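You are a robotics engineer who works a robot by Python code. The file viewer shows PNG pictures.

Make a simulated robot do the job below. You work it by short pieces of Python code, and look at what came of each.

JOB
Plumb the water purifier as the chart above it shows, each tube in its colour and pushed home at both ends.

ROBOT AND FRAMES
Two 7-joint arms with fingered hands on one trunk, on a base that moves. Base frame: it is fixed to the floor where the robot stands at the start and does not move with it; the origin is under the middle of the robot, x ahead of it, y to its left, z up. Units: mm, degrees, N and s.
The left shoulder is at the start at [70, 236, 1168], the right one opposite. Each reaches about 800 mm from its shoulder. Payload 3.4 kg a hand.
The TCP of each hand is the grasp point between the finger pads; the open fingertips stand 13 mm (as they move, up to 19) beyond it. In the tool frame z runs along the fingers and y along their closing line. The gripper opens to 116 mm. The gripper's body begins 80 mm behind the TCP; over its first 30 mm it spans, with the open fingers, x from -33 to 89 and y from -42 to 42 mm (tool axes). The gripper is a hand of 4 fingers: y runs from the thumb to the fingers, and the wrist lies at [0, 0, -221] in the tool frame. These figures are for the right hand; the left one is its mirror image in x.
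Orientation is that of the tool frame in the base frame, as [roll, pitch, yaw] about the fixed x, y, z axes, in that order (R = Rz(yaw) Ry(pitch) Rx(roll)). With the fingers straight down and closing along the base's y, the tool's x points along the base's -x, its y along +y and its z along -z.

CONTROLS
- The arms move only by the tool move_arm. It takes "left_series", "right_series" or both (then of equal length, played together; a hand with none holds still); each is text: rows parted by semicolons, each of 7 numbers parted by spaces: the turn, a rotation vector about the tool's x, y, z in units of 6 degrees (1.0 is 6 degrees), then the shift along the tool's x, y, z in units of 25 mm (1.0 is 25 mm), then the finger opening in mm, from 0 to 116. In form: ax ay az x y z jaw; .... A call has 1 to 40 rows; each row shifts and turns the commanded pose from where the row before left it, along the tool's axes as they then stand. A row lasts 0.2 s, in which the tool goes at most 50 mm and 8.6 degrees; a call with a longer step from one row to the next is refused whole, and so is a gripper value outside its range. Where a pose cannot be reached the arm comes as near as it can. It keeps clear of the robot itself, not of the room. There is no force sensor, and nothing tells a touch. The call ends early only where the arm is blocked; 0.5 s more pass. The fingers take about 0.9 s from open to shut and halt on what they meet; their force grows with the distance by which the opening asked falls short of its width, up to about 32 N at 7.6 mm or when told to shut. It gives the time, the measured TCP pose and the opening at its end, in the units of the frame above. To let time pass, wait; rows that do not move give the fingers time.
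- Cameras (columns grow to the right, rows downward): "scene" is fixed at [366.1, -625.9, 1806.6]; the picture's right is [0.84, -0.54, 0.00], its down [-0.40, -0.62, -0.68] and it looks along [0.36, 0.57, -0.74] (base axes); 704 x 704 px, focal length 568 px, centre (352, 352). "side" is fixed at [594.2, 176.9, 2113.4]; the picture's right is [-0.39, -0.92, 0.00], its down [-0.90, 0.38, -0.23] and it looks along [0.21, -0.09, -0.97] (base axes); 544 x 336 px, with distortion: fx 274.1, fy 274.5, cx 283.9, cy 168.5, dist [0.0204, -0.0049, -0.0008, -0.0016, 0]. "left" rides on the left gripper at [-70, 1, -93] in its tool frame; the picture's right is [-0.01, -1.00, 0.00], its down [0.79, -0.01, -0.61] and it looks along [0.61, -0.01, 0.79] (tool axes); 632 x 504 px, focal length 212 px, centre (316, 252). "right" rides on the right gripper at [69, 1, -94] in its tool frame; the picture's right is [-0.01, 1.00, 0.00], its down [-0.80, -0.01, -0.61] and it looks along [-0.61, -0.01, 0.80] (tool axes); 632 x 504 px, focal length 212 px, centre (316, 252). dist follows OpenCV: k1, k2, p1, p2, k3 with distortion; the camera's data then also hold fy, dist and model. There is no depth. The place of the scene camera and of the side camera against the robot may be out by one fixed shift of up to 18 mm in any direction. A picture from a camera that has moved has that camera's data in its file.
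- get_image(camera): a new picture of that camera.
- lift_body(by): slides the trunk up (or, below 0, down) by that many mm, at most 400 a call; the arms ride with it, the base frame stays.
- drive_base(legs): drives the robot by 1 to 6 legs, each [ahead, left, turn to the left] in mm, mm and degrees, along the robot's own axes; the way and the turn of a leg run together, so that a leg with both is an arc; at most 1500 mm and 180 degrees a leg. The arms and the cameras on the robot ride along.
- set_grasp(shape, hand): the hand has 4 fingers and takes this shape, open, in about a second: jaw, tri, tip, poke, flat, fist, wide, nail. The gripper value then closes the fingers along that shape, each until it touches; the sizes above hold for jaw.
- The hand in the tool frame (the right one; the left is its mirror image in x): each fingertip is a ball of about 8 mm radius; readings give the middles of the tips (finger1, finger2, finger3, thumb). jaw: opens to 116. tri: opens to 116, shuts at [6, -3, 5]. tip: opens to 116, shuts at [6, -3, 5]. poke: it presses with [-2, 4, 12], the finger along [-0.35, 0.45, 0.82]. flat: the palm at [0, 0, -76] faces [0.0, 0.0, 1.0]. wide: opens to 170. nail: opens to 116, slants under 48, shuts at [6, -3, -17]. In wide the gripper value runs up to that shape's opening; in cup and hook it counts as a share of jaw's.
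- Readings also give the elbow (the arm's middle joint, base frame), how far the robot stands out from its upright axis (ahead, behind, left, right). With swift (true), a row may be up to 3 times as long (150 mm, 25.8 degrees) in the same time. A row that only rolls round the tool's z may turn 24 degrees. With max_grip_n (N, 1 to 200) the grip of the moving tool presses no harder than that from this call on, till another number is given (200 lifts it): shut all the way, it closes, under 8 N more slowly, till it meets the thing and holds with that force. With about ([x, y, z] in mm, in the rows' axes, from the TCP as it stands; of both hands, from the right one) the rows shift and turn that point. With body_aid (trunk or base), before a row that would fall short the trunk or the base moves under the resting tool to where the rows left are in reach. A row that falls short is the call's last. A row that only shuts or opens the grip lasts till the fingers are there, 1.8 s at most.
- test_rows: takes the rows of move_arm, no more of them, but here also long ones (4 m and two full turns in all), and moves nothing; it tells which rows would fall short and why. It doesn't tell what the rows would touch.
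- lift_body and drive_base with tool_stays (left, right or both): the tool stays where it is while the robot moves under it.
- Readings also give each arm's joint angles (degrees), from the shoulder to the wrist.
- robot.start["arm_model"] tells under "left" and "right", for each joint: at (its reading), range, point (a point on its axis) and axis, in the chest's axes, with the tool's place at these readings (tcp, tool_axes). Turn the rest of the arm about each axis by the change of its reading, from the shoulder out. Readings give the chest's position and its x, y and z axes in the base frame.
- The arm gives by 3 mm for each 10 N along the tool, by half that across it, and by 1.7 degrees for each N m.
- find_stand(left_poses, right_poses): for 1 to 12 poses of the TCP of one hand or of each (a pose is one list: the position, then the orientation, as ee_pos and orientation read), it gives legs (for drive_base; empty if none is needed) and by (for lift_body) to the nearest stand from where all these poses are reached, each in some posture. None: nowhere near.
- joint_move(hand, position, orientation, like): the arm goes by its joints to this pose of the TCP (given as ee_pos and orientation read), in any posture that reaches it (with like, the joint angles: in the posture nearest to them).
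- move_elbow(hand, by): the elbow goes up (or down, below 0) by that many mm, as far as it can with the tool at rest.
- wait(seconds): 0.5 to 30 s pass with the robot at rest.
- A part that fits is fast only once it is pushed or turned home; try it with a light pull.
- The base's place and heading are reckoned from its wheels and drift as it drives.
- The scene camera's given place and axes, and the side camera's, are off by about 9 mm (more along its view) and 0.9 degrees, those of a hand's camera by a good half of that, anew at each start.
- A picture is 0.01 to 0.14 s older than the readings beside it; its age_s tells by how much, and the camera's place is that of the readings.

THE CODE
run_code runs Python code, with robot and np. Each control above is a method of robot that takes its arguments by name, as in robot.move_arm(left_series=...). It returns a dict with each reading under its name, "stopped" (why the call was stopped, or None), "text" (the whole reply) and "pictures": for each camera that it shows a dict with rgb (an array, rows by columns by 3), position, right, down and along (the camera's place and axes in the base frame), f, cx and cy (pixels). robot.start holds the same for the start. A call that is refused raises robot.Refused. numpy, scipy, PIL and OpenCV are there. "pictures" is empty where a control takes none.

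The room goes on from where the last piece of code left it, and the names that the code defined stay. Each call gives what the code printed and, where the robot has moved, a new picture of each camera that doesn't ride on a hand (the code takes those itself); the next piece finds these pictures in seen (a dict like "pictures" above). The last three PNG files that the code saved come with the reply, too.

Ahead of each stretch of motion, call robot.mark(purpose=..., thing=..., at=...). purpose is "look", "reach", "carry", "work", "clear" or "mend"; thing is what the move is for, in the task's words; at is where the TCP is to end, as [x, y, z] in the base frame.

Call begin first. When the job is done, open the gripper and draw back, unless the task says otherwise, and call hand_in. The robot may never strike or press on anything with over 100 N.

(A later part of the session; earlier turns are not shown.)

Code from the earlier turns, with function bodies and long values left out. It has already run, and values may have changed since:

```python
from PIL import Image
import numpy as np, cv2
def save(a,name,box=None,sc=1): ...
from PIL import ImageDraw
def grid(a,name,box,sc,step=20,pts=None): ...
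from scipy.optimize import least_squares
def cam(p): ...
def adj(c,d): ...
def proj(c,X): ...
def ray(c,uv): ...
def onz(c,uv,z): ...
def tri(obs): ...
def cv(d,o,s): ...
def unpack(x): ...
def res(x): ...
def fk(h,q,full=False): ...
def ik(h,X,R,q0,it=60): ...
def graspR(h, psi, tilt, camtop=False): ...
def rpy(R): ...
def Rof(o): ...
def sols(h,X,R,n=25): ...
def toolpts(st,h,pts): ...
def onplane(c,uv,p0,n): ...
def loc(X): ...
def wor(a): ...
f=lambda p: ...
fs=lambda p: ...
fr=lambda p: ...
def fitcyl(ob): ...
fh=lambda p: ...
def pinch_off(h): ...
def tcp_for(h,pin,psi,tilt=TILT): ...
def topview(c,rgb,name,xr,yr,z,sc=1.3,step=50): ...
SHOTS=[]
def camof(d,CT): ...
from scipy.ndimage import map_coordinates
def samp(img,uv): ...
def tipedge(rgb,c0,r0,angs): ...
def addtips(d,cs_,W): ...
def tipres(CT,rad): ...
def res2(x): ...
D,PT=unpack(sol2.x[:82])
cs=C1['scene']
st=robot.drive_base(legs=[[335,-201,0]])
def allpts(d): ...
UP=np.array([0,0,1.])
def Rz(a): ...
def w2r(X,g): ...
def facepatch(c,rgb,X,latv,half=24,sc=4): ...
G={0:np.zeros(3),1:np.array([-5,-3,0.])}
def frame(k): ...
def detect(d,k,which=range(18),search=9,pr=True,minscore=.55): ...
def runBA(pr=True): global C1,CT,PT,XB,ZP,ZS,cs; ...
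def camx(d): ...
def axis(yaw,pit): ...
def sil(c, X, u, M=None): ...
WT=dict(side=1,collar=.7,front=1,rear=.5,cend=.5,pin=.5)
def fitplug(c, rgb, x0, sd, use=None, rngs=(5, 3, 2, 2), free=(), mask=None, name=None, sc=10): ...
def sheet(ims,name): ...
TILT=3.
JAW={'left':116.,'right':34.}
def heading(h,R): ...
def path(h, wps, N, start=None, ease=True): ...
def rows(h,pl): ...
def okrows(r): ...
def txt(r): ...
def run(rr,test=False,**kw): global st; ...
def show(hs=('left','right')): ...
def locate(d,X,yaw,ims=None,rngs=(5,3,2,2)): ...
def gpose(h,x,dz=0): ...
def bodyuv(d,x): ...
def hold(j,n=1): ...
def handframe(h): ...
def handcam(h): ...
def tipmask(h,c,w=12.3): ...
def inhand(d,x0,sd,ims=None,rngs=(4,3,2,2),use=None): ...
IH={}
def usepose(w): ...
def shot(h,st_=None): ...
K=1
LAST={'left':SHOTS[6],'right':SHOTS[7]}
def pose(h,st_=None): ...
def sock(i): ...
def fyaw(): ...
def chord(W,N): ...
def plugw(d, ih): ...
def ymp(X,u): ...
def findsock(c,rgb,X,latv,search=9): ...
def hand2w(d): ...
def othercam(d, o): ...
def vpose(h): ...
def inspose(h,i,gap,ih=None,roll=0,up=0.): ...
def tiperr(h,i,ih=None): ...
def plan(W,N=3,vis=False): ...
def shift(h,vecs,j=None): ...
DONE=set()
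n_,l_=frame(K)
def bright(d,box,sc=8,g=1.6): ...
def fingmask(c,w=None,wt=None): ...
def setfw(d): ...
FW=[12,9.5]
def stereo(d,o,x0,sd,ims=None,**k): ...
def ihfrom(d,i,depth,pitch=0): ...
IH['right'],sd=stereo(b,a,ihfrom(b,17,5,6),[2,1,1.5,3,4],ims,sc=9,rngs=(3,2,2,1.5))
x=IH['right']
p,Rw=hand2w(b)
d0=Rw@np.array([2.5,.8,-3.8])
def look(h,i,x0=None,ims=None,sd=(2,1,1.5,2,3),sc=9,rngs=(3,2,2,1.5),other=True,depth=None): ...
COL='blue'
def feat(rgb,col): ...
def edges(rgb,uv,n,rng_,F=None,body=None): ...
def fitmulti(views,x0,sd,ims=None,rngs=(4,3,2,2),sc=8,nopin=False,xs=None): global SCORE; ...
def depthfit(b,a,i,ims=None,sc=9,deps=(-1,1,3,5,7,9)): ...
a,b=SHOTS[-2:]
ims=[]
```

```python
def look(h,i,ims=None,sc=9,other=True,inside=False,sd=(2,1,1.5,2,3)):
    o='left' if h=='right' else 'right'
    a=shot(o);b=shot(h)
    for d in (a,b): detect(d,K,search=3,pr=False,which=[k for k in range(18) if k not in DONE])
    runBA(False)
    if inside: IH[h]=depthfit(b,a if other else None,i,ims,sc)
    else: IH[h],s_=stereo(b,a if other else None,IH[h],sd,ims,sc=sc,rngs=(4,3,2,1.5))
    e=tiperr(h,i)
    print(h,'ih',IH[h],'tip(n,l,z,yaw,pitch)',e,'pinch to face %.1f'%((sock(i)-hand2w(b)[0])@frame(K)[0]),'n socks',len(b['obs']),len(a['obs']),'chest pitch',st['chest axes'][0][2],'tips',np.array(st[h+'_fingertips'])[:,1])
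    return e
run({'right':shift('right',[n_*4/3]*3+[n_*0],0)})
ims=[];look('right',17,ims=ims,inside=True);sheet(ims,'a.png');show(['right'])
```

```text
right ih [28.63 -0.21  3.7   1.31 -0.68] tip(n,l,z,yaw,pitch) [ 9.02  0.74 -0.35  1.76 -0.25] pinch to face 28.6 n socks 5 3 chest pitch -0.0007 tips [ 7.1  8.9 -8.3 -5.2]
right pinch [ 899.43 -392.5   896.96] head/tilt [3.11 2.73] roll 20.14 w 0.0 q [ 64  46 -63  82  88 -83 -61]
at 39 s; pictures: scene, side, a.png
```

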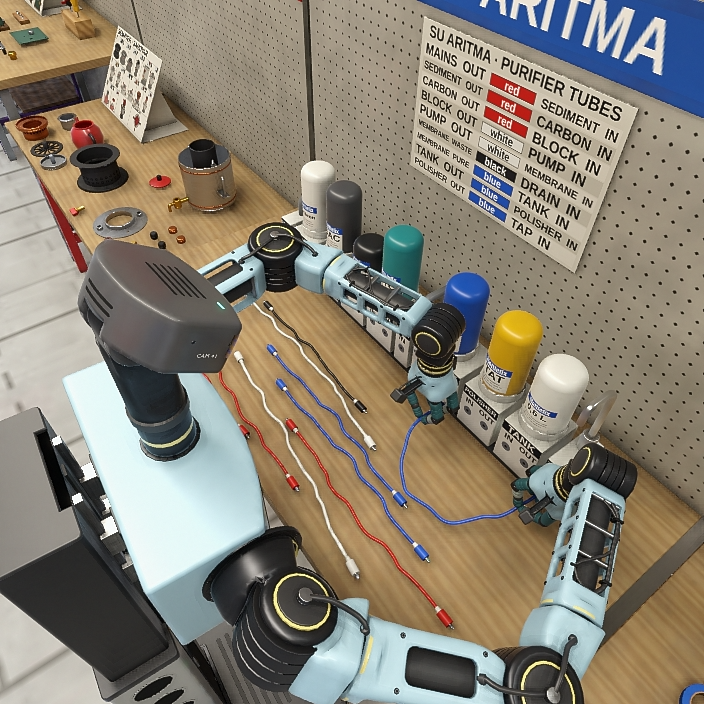

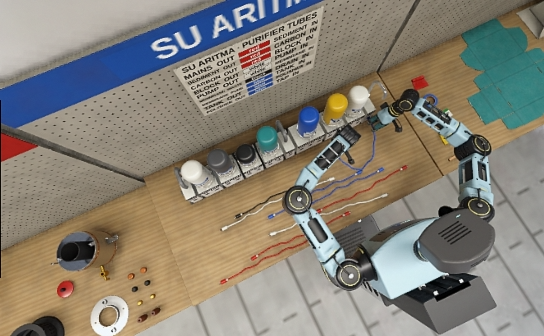

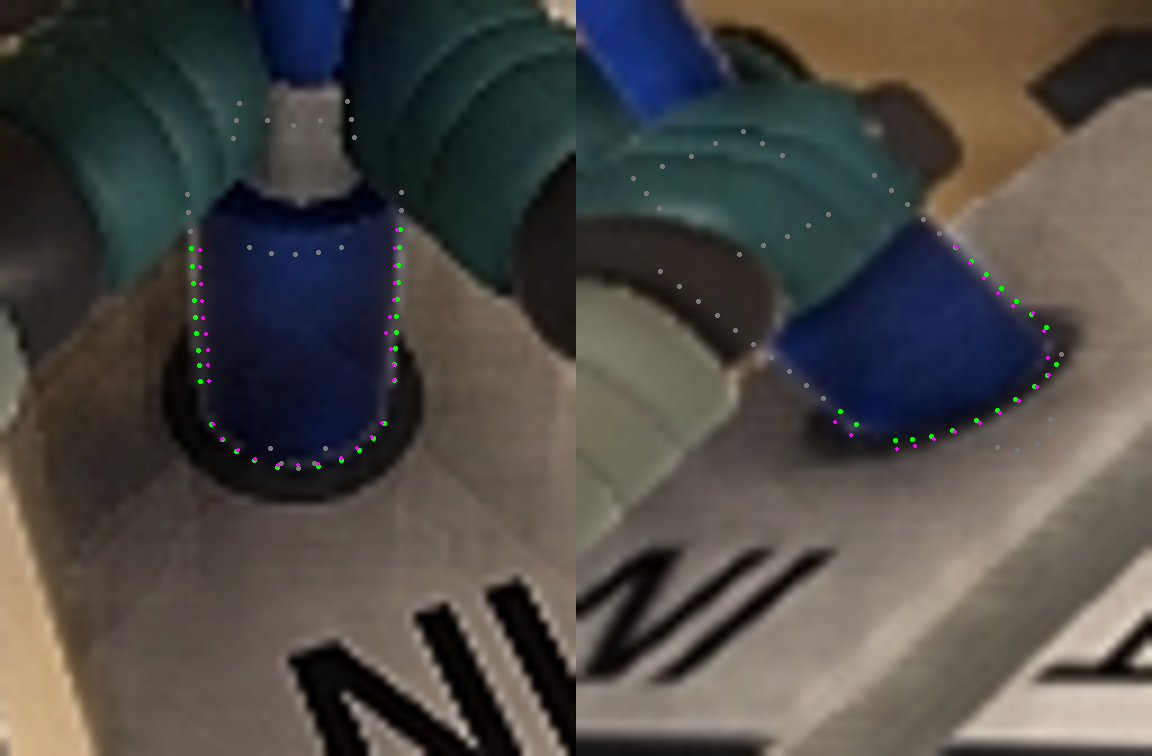

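```python
run({'right':shift('right',[-n_*6.5/3]*3+[n_*0],0)})
ims=[];look('right',17,ims=ims,inside=True);sheet(ims,'a.png');show(['right'])
```

```text
right ih [31.11 -0.27  2.2   0.59  1.21] tip(n,l,z,yaw,pitch) [ 9.85  0.07 -0.5   0.2   1.63] pinch to face 30.2 n socks 5 3 chest pitch -0.004 tips [  8.6   8.9 -10.5  -5.2]
right pinch [ 898.34 -393.49  898.08] head/tilt [2.78 3.14] roll 20.17 w 0.0 q [ 64  47 -62  85  87 -83 -60]
at 41 s; pictures: scene, side, a.png
```

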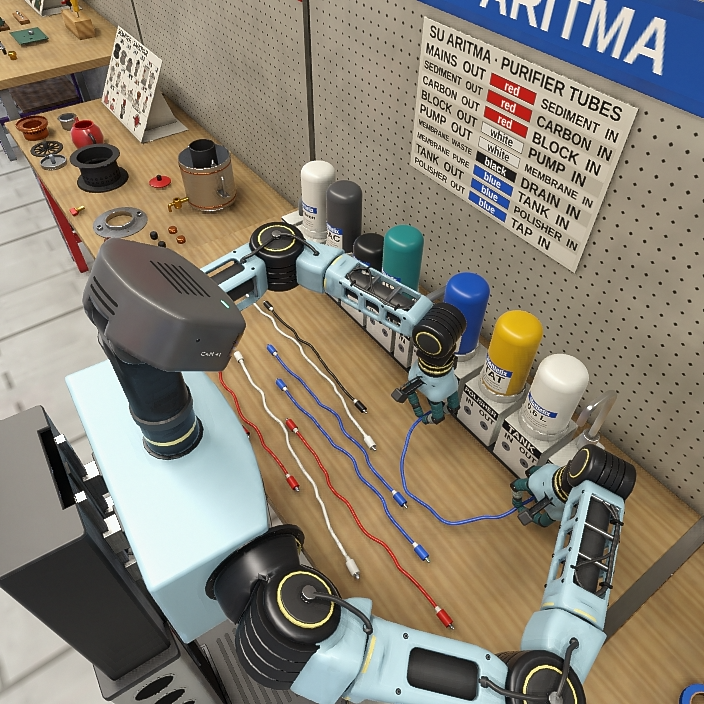

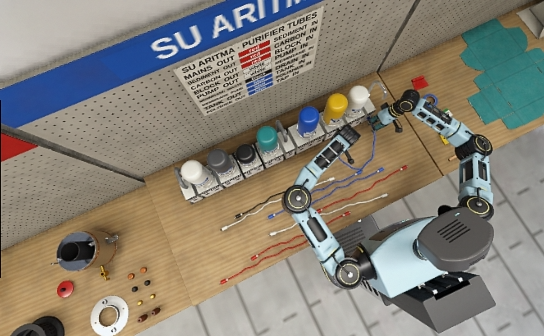

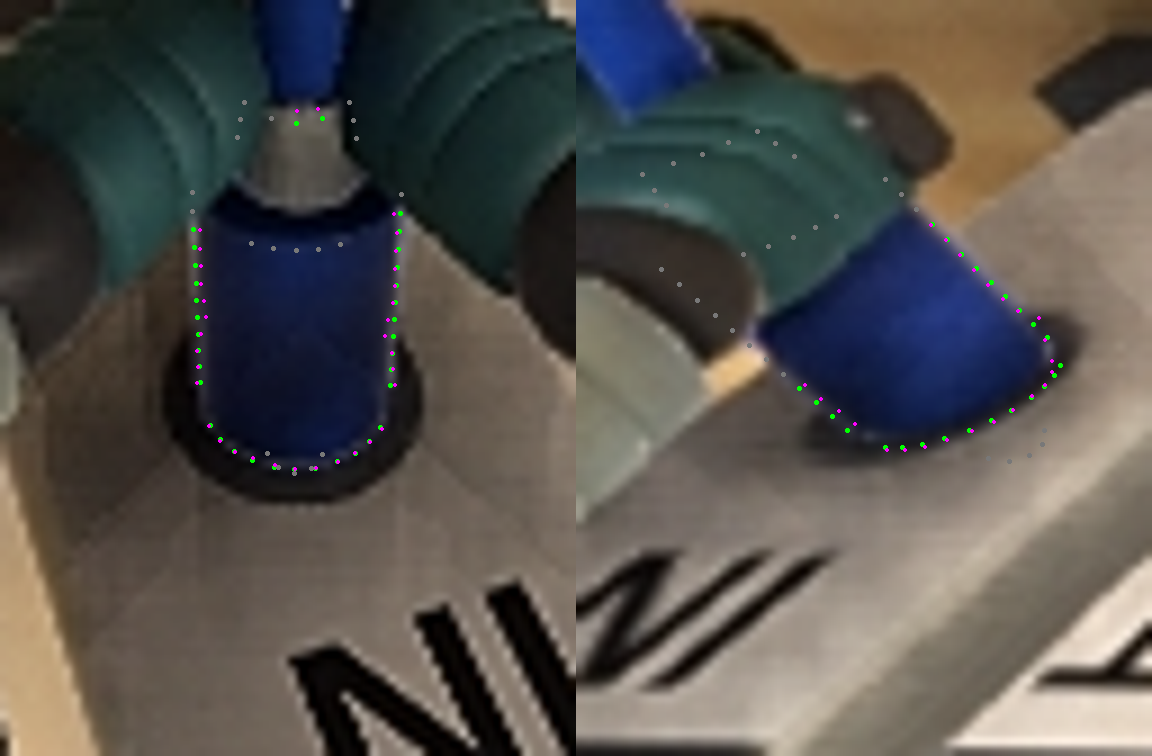

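```python
a=SHOTS[-2]; b=SHOTS[-1]
IH['left']=stereo(a,b,[15.4,.45,-5.5,1.8,-3.2],[1,1,1,2,3])[0]; print(IH['left'])
pr,Rr_=vpose('right'); pl,Rl_=vpose('left')
pe,Re=inspose('left',14,14)
JAW['right']=22
W={'right':[(.35,pr+Rr_@np.array([0,0,-26])-n_*4,Rr_,22),(1,np.array([858,-432,938]),graspR('right',6,TILT),28)],
   'left':[(.2,pl,Rl_,3),(1,pe,Re,3)]}
rr=plan(W,9,vis=True); rr={'right':np.r_[hold(22),rr['right']],'left':np.r_[hold(3),rr['left']]}
robot.mark(purpose='carry',thing='blue tube into POLISHER OUT',at=list(pe))
run(rr); ims=[]; look('left',14,ims); sheet(ims,'a.png'); show()
save(SHOTS[-2]['rgb'],'r.png',None,2)
```

```text
[15.16  0.42 -5.47  1.74 -3.88]
left ih [13.84  0.05 -5.08  0.71 -5.92] tip(n,l,z,yaw,pitch) [-16.22  -0.3    0.38  -1.03  -2.01] pinch to face 39.4 n socks 3 0 chest pitch -0.0032 tips [  9.6  12.4 -11.8  -8.7]
left pinch [ 878.56 -236.33  904.97] head/tilt [1.97 6.84] roll -0.30 w 5.2 q [ 91   2 -99  69  88 -80 -22]
right pinch [ 856.94 -431.44  938.25] head/tilt [6.02 2.74] roll -0.05 w 26.9 q [ 71  51 -66 100  78 -98 -51]
at 44 s; pictures: scene, side, a.png, r.png
```

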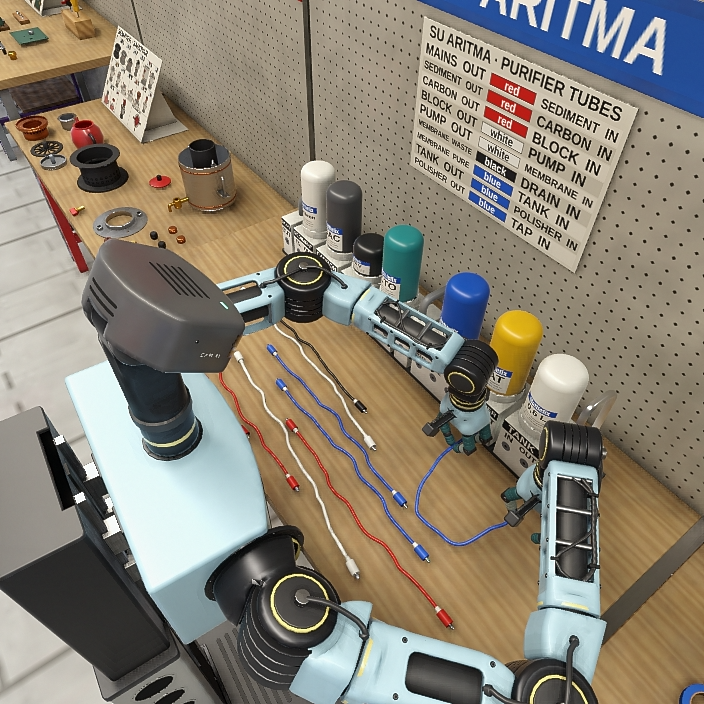

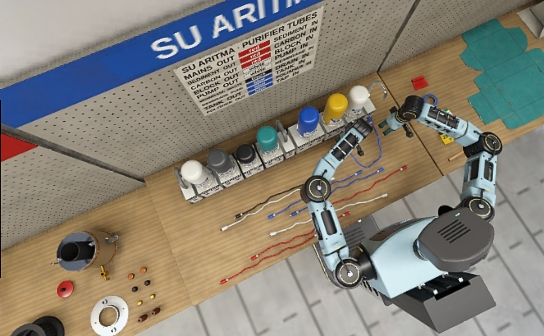

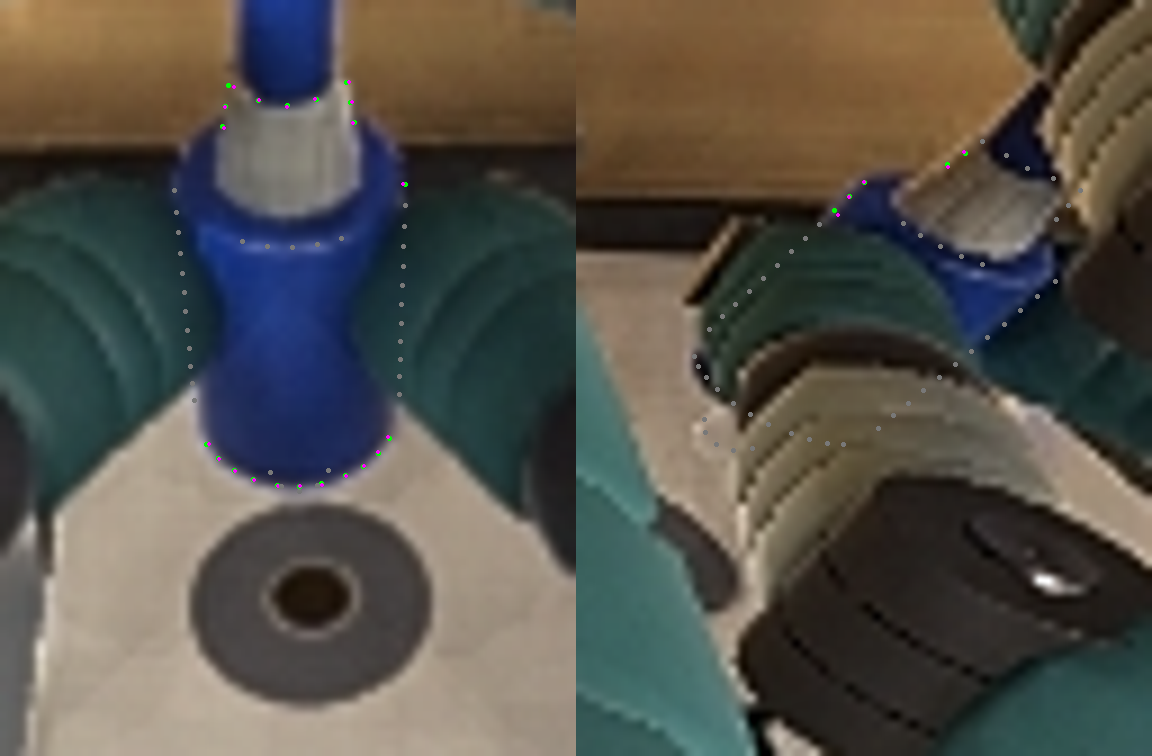

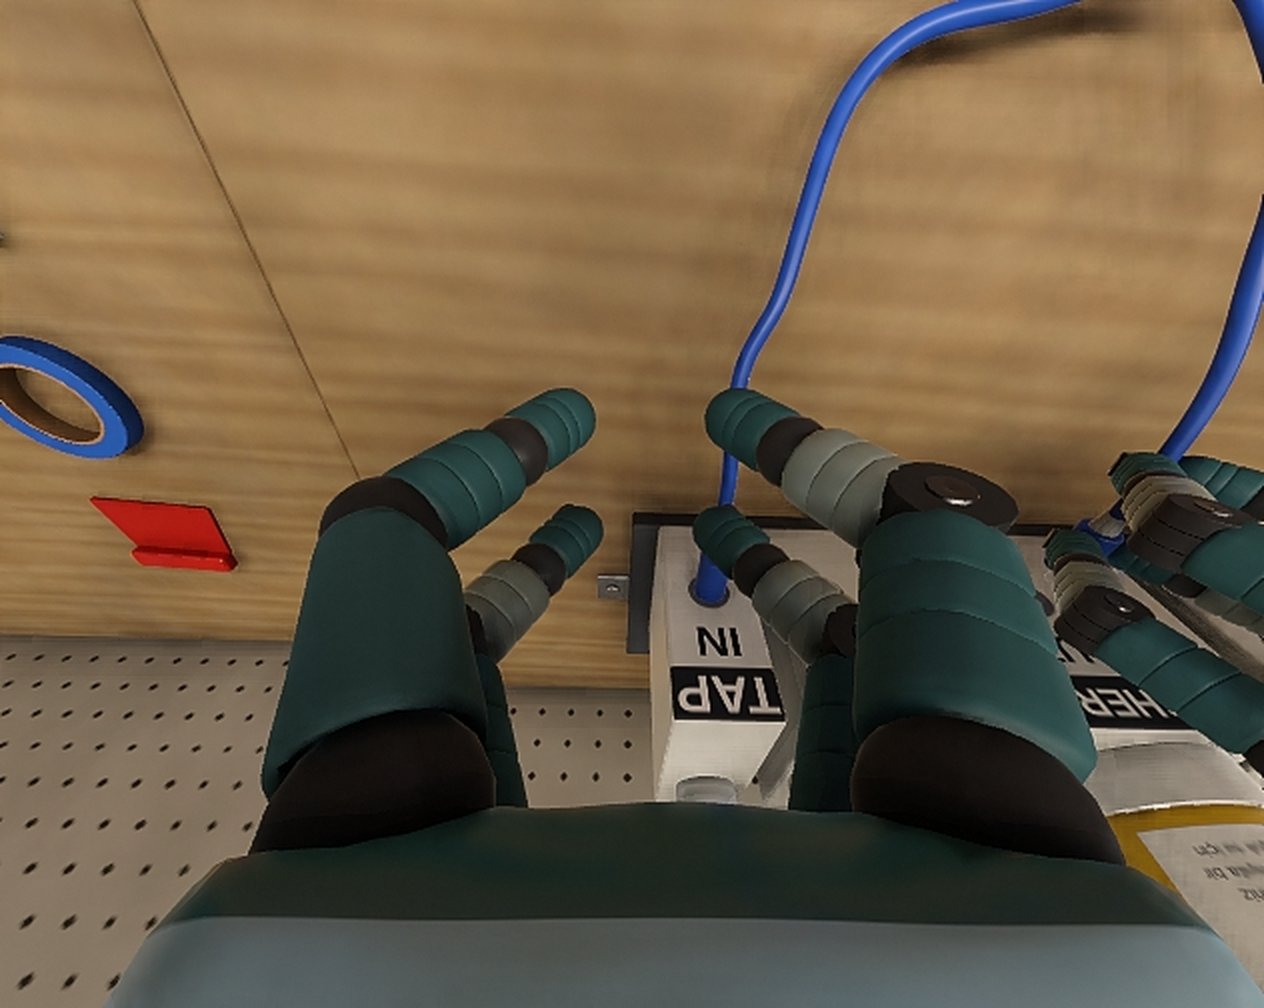

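```python
b=SHOTS[-1]
for d in (SHOTS[8],SHOTS[10],SHOTS[-3-1],b):
    if d['h']=='left': print(d['t'],stereo(d,None,[15.3,.43,-5.5,1.6,-3.6],[.3,1,2,2,3])[0])
IH['left']=stereo(b,None,[15.3,.43,-5.5,1.6,-3.6],[.3,1,2,2,3])[0]; print(tiperr('left',14),b['obs'],b['e'])
```

```text
26.9 [15.32  0.01 -5.74  1.27 -3.85]
28.1 [15.31  0.23 -5.62  1.44 -3.61]
40.5 [15.31  0.3  -5.86  1.22 -4.23]
43.7 [15.31  0.02 -6.31  0.81 -4.79]
[-14.67  -0.35  -0.56  -0.95  -0.89] {'s10': array([573.28, 288.22]), 's11': array([511.24, 288.81]), 's14': array([310.55, 290.68])} [-0.23  0.35 -0.29 -0.06  0.   -0.02]
at 44 s; pictures: none, as the robot has not moved
```

```python
p1,R1=inspose('left',14,3); p2,R2=inspose('left',14,-7)
robot.mark(purpose='work',thing='blue tube into POLISHER OUT',at=list(p2))
rr=plan({'left':[(.5,p1,R1,3),(1,p2,R2,3)]},7,vis=True)
run({'left':np.r_[rr['left'],hold(3)]})
DONE.add(14); ims=[]; look('left',14,ims,inside=True,other=False); sheet(ims+[bright(SHOTS[-2],(500,230,590,320),8)],'a.png'); show(['left'])
```

```text
left ih [14.64  0.32 -6.74  1.65 -4.38] tip(n,l,z,yaw,pitch) [ 4.    0.18 -0.47  0.64 -0.15] pinch to face 20.1 n socks 2 0 chest pitch -0.0014 tips [  8.7  10.8 -11.2  -7.7]
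left pinch [ 898.03 -235.65  905.76] head/tilt [2.76 7.22] roll 0.11 w 5.6 q [ 90   0 -98  62  87 -80 -25]
at 46 s; pictures: scene, side, a.png
```

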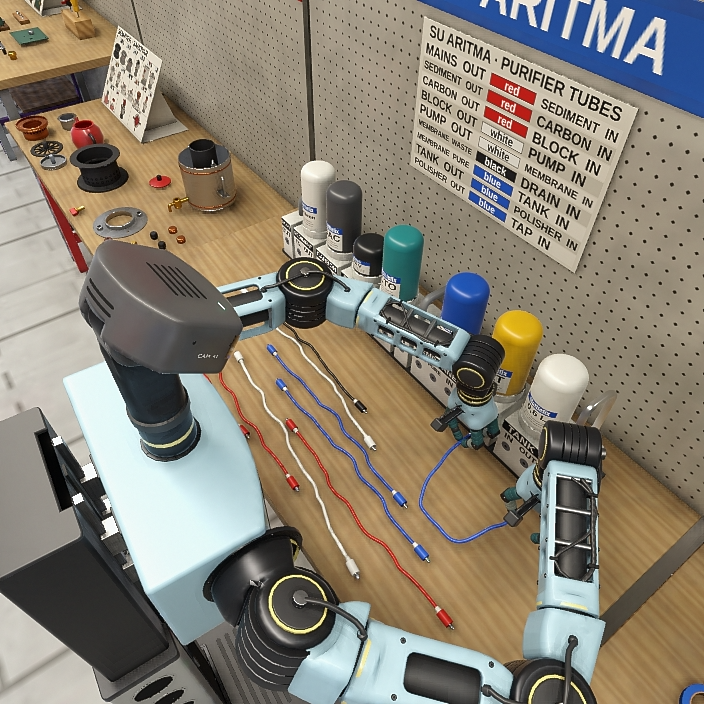

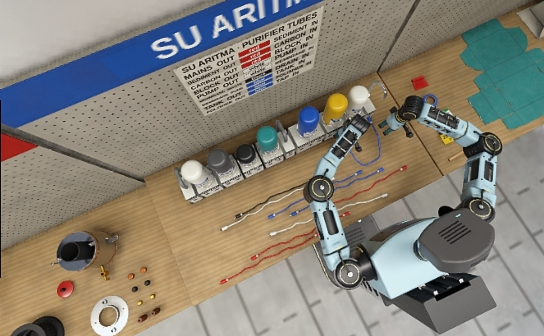

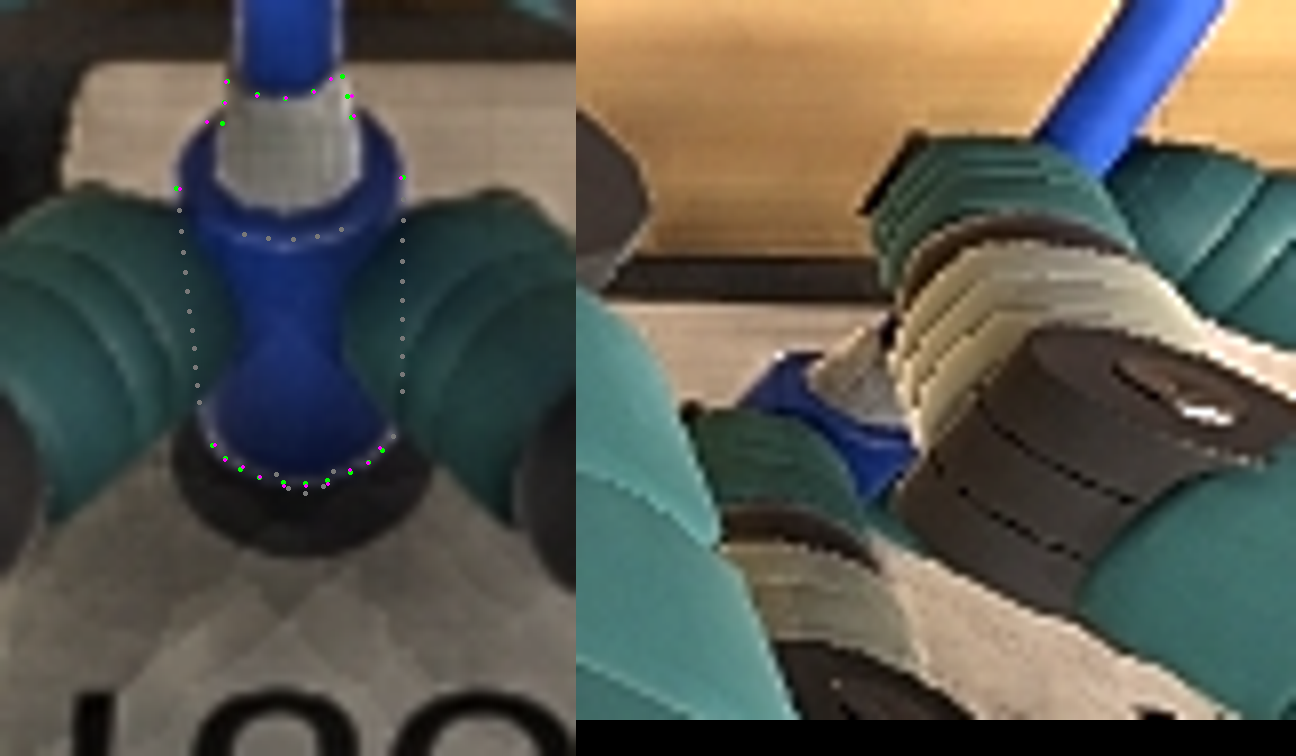

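```python
Rn=graspR('left',fyaw(),TILT); pn=sock(14)-n_*34-UP*2.0
JAW['left']=18
r2=rows('left',path('left',[(1,pn,Rn,18)],5,start=(p2+n_*2,R2)))
run({'left':np.r_[shift('left',[n_*2,n_*0],3),hold(18),r2]})
ims=[]; look('left',14,ims,inside=True,other=False); sheet(ims+[bright(SHOTS[-2],(500,230,590,320),8)],'a.png'); show(['left'])
x=IH['left']; print('collar mid in hand',x[:3]-axis(x[3],x[4])*29)
```

```text
left ih [28.74  0.8  -0.06  0.19  4.44] tip(n,l,z,yaw,pitch) [ 4.21  0.26 -0.97 -0.23  4.24] pinch to face 33.5 n socks 2 1 chest pitch -0.0033 tips [ 17.   16.5 -17.5 -18.7]
left pinch [ 884.35 -236.28  899.38] head/tilt [3.42 2.79] roll 0.19 w 19.3 q [ 89   0 -97  61  90 -82 -26]
collar mid in hand [-0.17  0.71 -2.31]
at 48 s; pictures: scene, side, a.png
```

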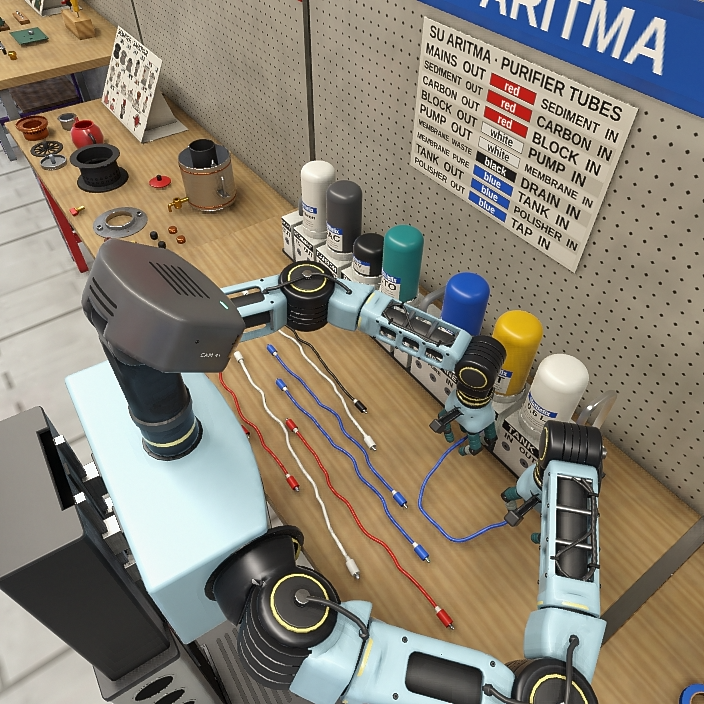

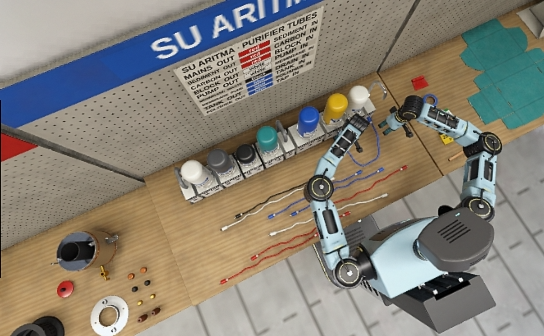

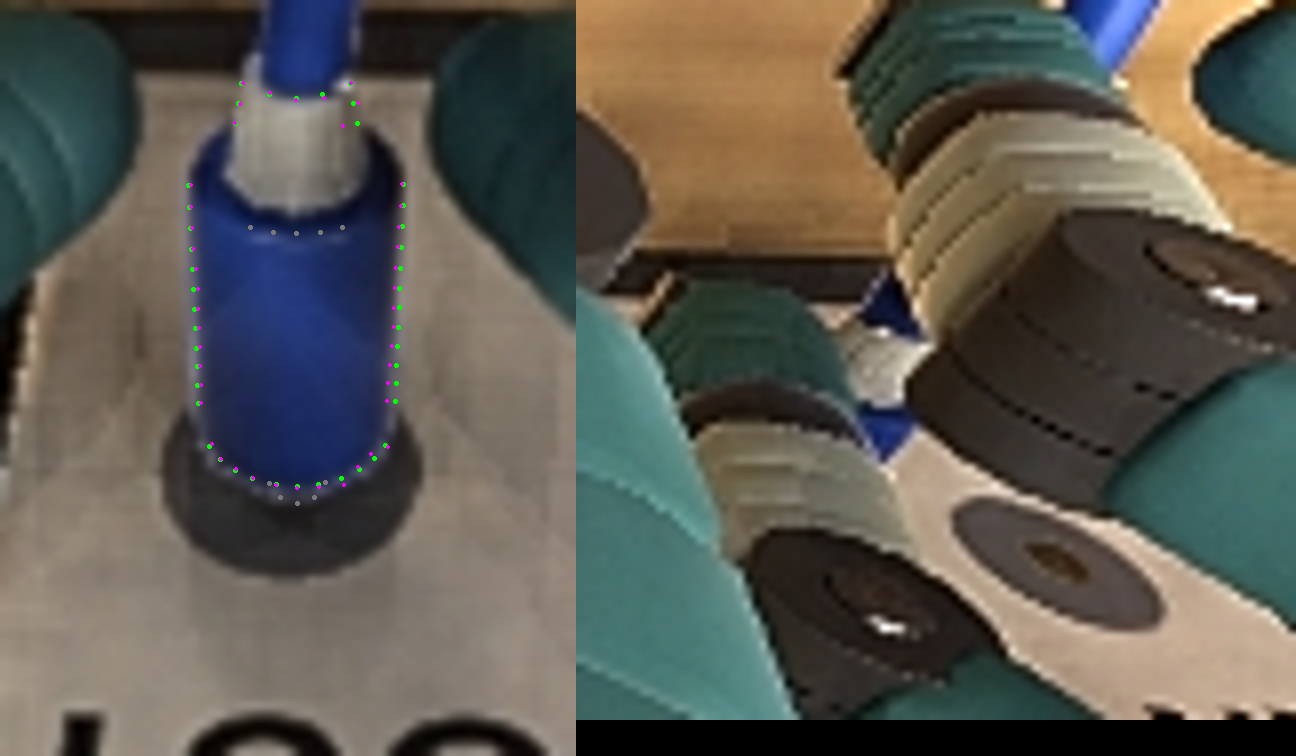

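```python
p,Rw=hand2w(SHOTS[-1]); d0=Rw@np.array([-.5,.6,-2.6])
run({'left':np.r_[shift('left',[d0],15),hold(0),shift('left',[(n_*5+UP*2.2)/2]*2+[n_*2]*3+[n_*0],0)]})
ims=[]; look('left',14,ims,inside=True,other=False); sheet(ims+[bright(SHOTS[-2],(500,230,590,320),8)],'a.png'); show(['left'])
```

```text
left ih [28.35  0.76  1.48  0.4   2.07] tip(n,l,z,yaw,pitch) [ 9.18  0.34 -0.64 -0.01  1.58] pinch to face 28.2 n socks 2 1 chest pitch -0.0003 tips [ 4.8  8.9 -8.8 -5.9]
left pinch [ 889.89 -236.56  898.27] head/tilt [3.35 2.49] roll 0.22 w 0.0 q [ 88  -2 -97  56  90 -82 -29]
at 51 s; pictures: scene, side, a.png
```

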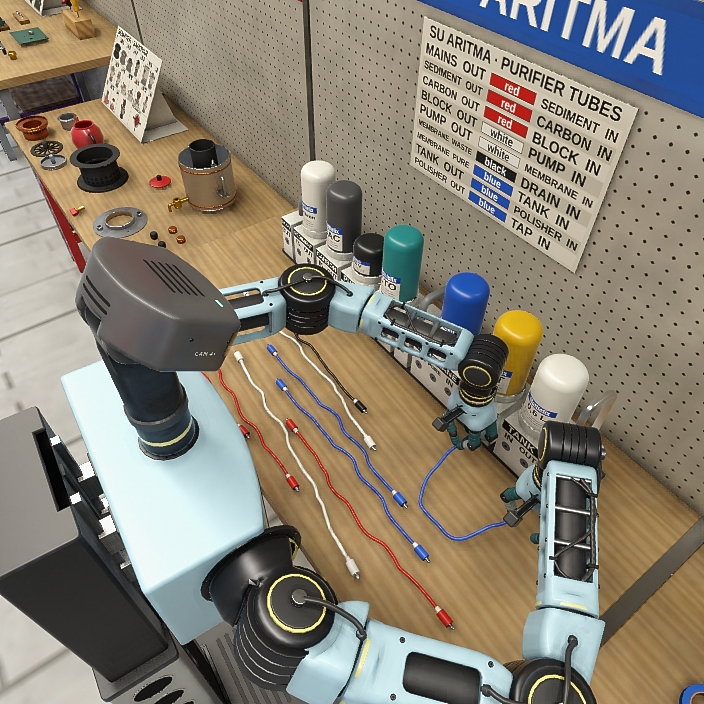

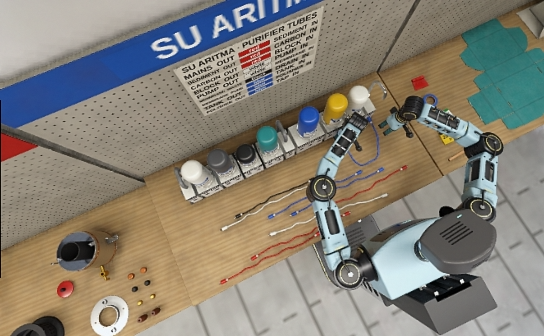

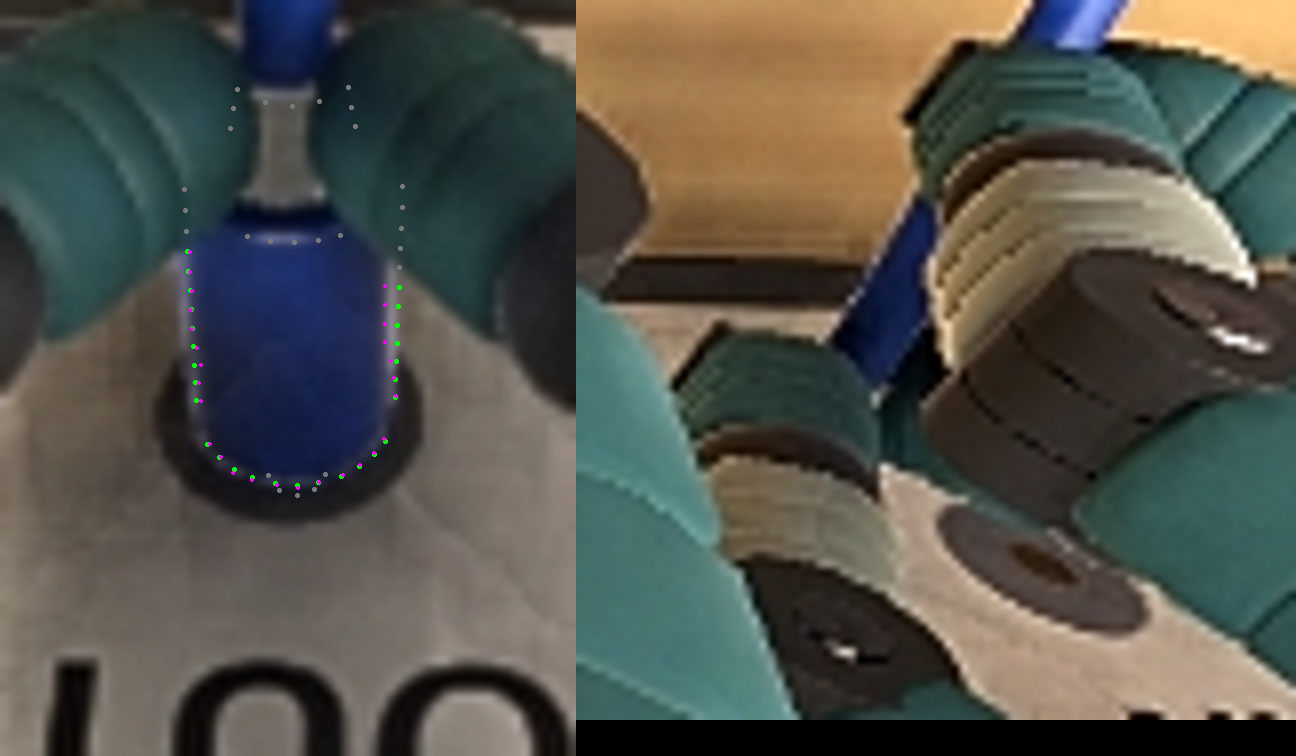

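```python
run({'left':shift('left',[-n_*7.5/3]*3+[n_*0],0)})
ims=[]; look('left',14,ims,inside=True,other=False); sheet(ims,'a.png')
sc_=robot.get_image(camera='scene')['pictures']['scene']['rgb']
topview(cs,sc_,'b.png',(470,960),(-520,540),845,1.4)
```

```text
left ih [28.45 -0.05  2.62  1.16  3.95] tip(n,l,z,yaw,pitch) [8.37 0.82 0.4  0.77 3.67] pinch to face 29.1 n socks 2 1 chest pitch -0.0039 tips [ 4.8  9.8 -8.8 -5.9]
at 53 s; pictures: scene, side, a.png, b.png
```

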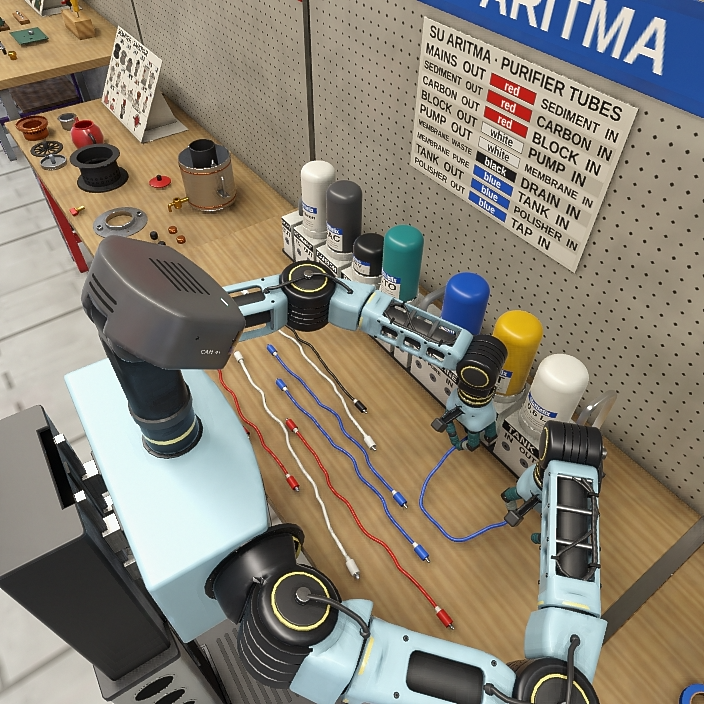

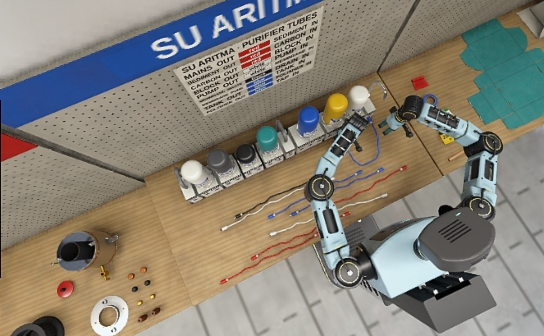

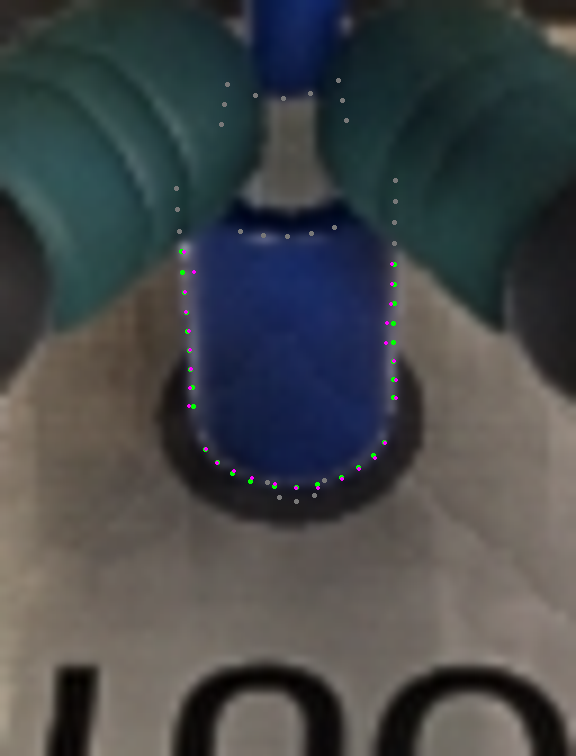

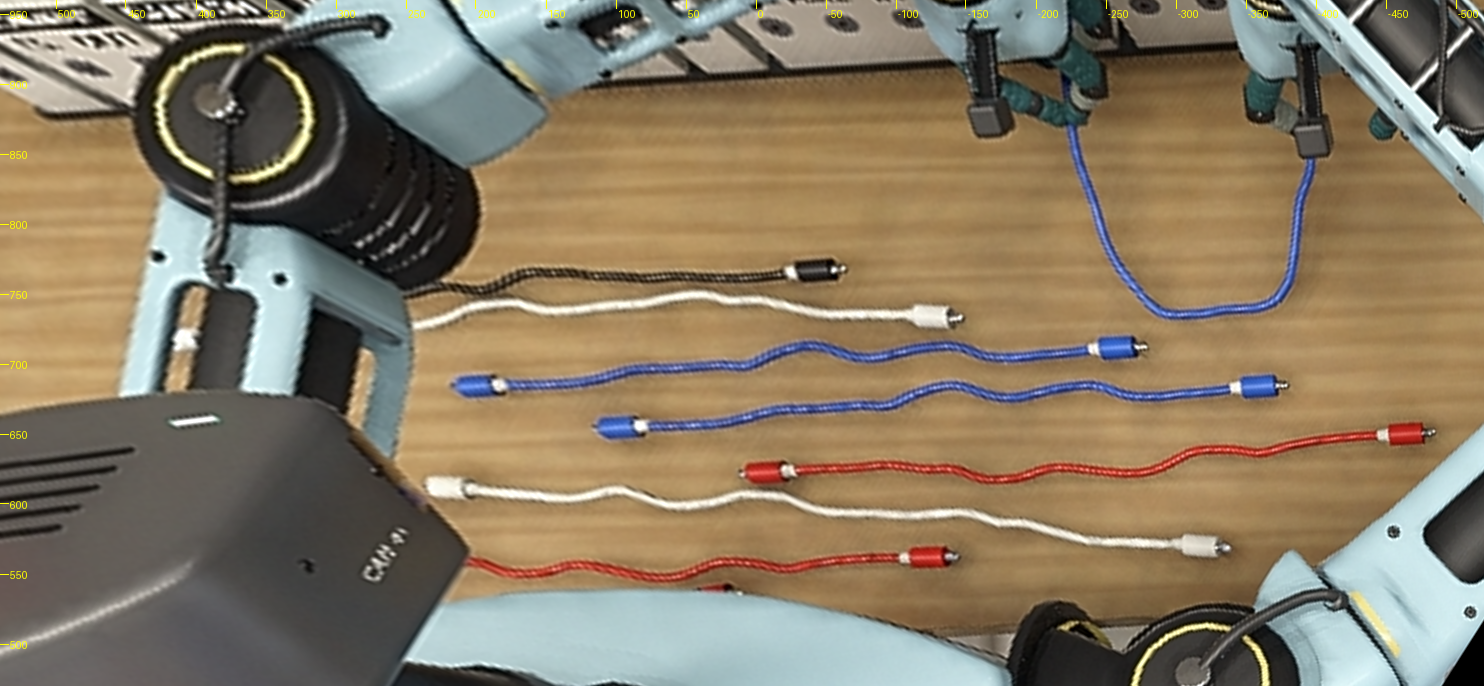

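```python
TILT=1.5; DP=29.5
for d in SHOTS:
    if d.get('obs') and d['t']>29: d['skip']=(d['t'] not in (35.0,))
def tableplug(n,yaw):
    # front-face centre of a plug that lies where it lay at the start, in the reckoned frame
    X=w2r(PT[n],G[K]); y=yaw+G[K][2]; return np.r_[X+axis(y,0)*12,y,0]
def gpose(h,x,dz=0):
    p=x[:3]-axis(x[3],0)*DP; p[2]=ZP-7.5+8-.2+38*np.sin(np.radians(TILT))+dz
    return p,graspR(h,x[3],TILT)
def cpose(h):
    d=LAST[h]; return vpose(h) if d['t']==st['t'] else pose(h)
PL={'left':tableplug('b2L',93.5),'right':tableplug('b2R',-86.5)}
pl,Rl_=vpose('left'); pr,Rr_=vpose('right'); pl=pl-n_*1.5
gl,Gl=gpose('left',PL['left'],24); gr,Gr=gpose('right',PL['right'],24)
JAW['left']=20
W={'left':[(.15,pl+UP*30-n_*8,graspR('left',5,TILT),20),(.6,np.array([770,-10,950]),graspR('left',52,TILT),18),(1,gl,Gl,18)],
   'right':[(.15,pr+[-10,3,6],Rr_,26),(.65,np.array([760,-310,935]),graspR('right',-52,TILT),20),(1,gr,Gr,18)]}
rr=plan(W,12,vis=True); rr={'left':np.r_[hold(20),rr['left']],'right':np.r_[hold(28),rr['right']]}; print(len(rr['left']))
t=run(rr,test=True)
def ok(t): return t['text'].startswith('every row')
def hoverlook(ims=None):
    for h in ('left','right'):
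        d=shot(h); detect(d,K,search=3,pr=False,which=[k for k in range(18) if k not in DONE])
    runBA(False)
    for h in ('left','right'):
        d=LAST[h]; c=camx(d); x0=PL[h].copy(); x0[2]=ZP
        x,sd=fitmulti([(c,d['rgb'],lambda uv:np.ones(len(uv)),.45)],x0,[5,5,.05,6,.1],ims,rngs=(7,4,2,1.5),sc=7); print(h,x,x-PL[h],'score %.0f'%SCORE); PL[h]=x
if ok(t):
    robot.mark(purpose='reach',thing='blue tube',at=list(gr))
    run(rr); ims=[]; hoverlook(ims); sheet(ims,'a.png'); show()
    sheet([Image.fromarray(LAST[h]['rgb']) for h in ('left','right')],'b.png')
```

```text
26
test: every row is in reach
left fingertips at the last pose, as now bent (base frame): [[687.0, 147.0, 872.0], [688.0, 185.0, 875.0], [670.0, 184.0, 875.0], [676.0, 146.0, 872.0]]
right fingertips at the last pose, as now bent (base frame): [[729.0, -198.0, 872.0], [731.0, -236.0, 873.0], [688.0, -239.0, 873.0], [685.0, -201.0, 871.0]]
left [680.51 211.33 848.41  93.79   0.  ] [-0.08 -3.94  0.02 -0.04  0.  ] score 32
right [ 711.52 -265.51  848.41  -85.92    0.  ] [-0.72  0.3   0.03  0.26  0.  ] score 37
left pinch [679.72 183.94 873.35] head/tilt [94.13  1.15] roll 0.14 w 17.8 q [  90   92 -103  127   81  -80   41]
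right pinch [ 709.32 -236.76  873.25] head/tilt [-86.06   1.66] roll 0.29 w 18.1 q [  66   22  -79  110   69 -100   81]
at 60 s; pictures: scene, side, a.png, b.png
```

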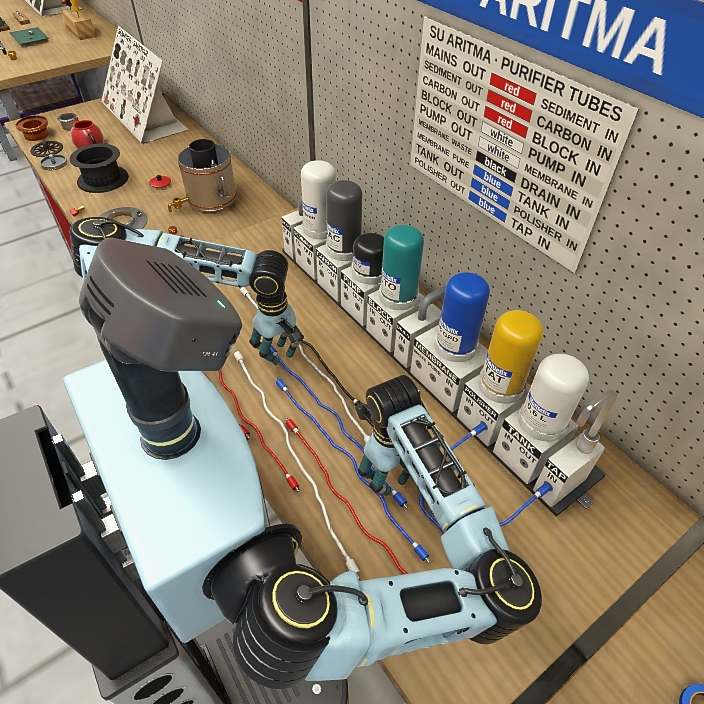

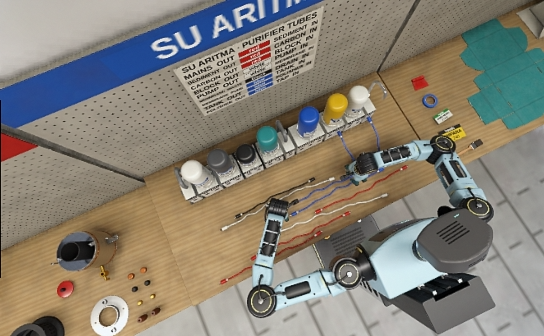

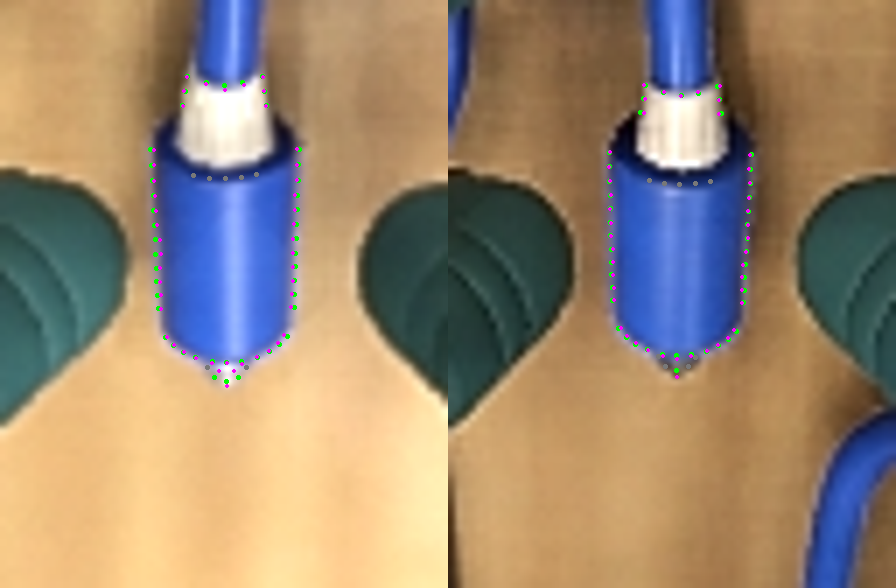

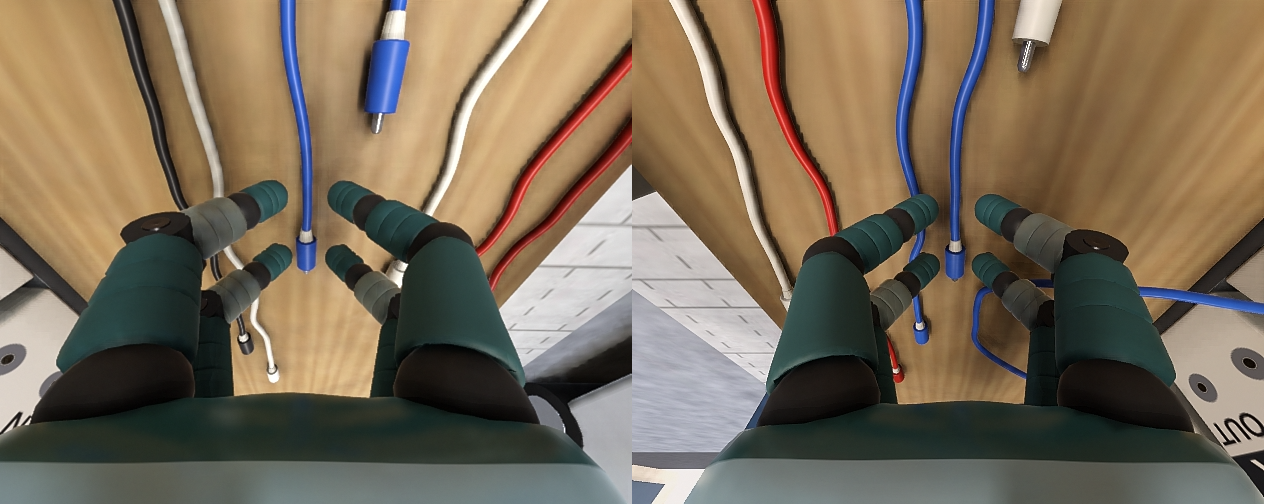

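```python
def grab(ims=None,jaw=3,pre=None):
    W={h:[(1,*gpose(h,PL[h]),JAW[h])] for h in PL}
    rr=plan(W,4,vis=True); rr={h:np.r_[rr[h],hold(JAW[h]),hold(jaw)] for h in rr}
    run(rr); ref(ims)
def ref(ims=None):
    for h in PL:
        d=shot(h); p,R=pose(h)
        IH[h],sd=stereo(d,None,[DP,0,ZP-p[2],0,0],[3,2,.3,4,1],ims,rngs=(4,3,2,1.5),sc=7)
        print(h,'ih',IH[h],'score %.0f'%SCORE,'pinch',p,'tips',d['tips'][:,1],d['tips'][:,2])
ims=[]; grab(ims)
sheet(ims+[bright(LAST['left'],(270,160,350,310),4,1.1),bright(LAST['right'],(285,170,365,320),4,1.3)],'a.png')
```

```text
left ih [29.56  0.73 -0.71 -0.24  0.09] score 23 pinch [683.33 182.75 848.89] tips [  8.    9.4 -10.1  -8.2] [2.3 3.6 4.8 2.1]
right ih [29.43 -1.01 -1.41 -1.08 -0.05] score 22 pinch [ 708.08 -237.42  849.72] tips [  8.7  10.1 -10.4  -8.5] [4.5 4.4 4.1 3.2]
at 62 s; pictures: scene, side, a.png
```

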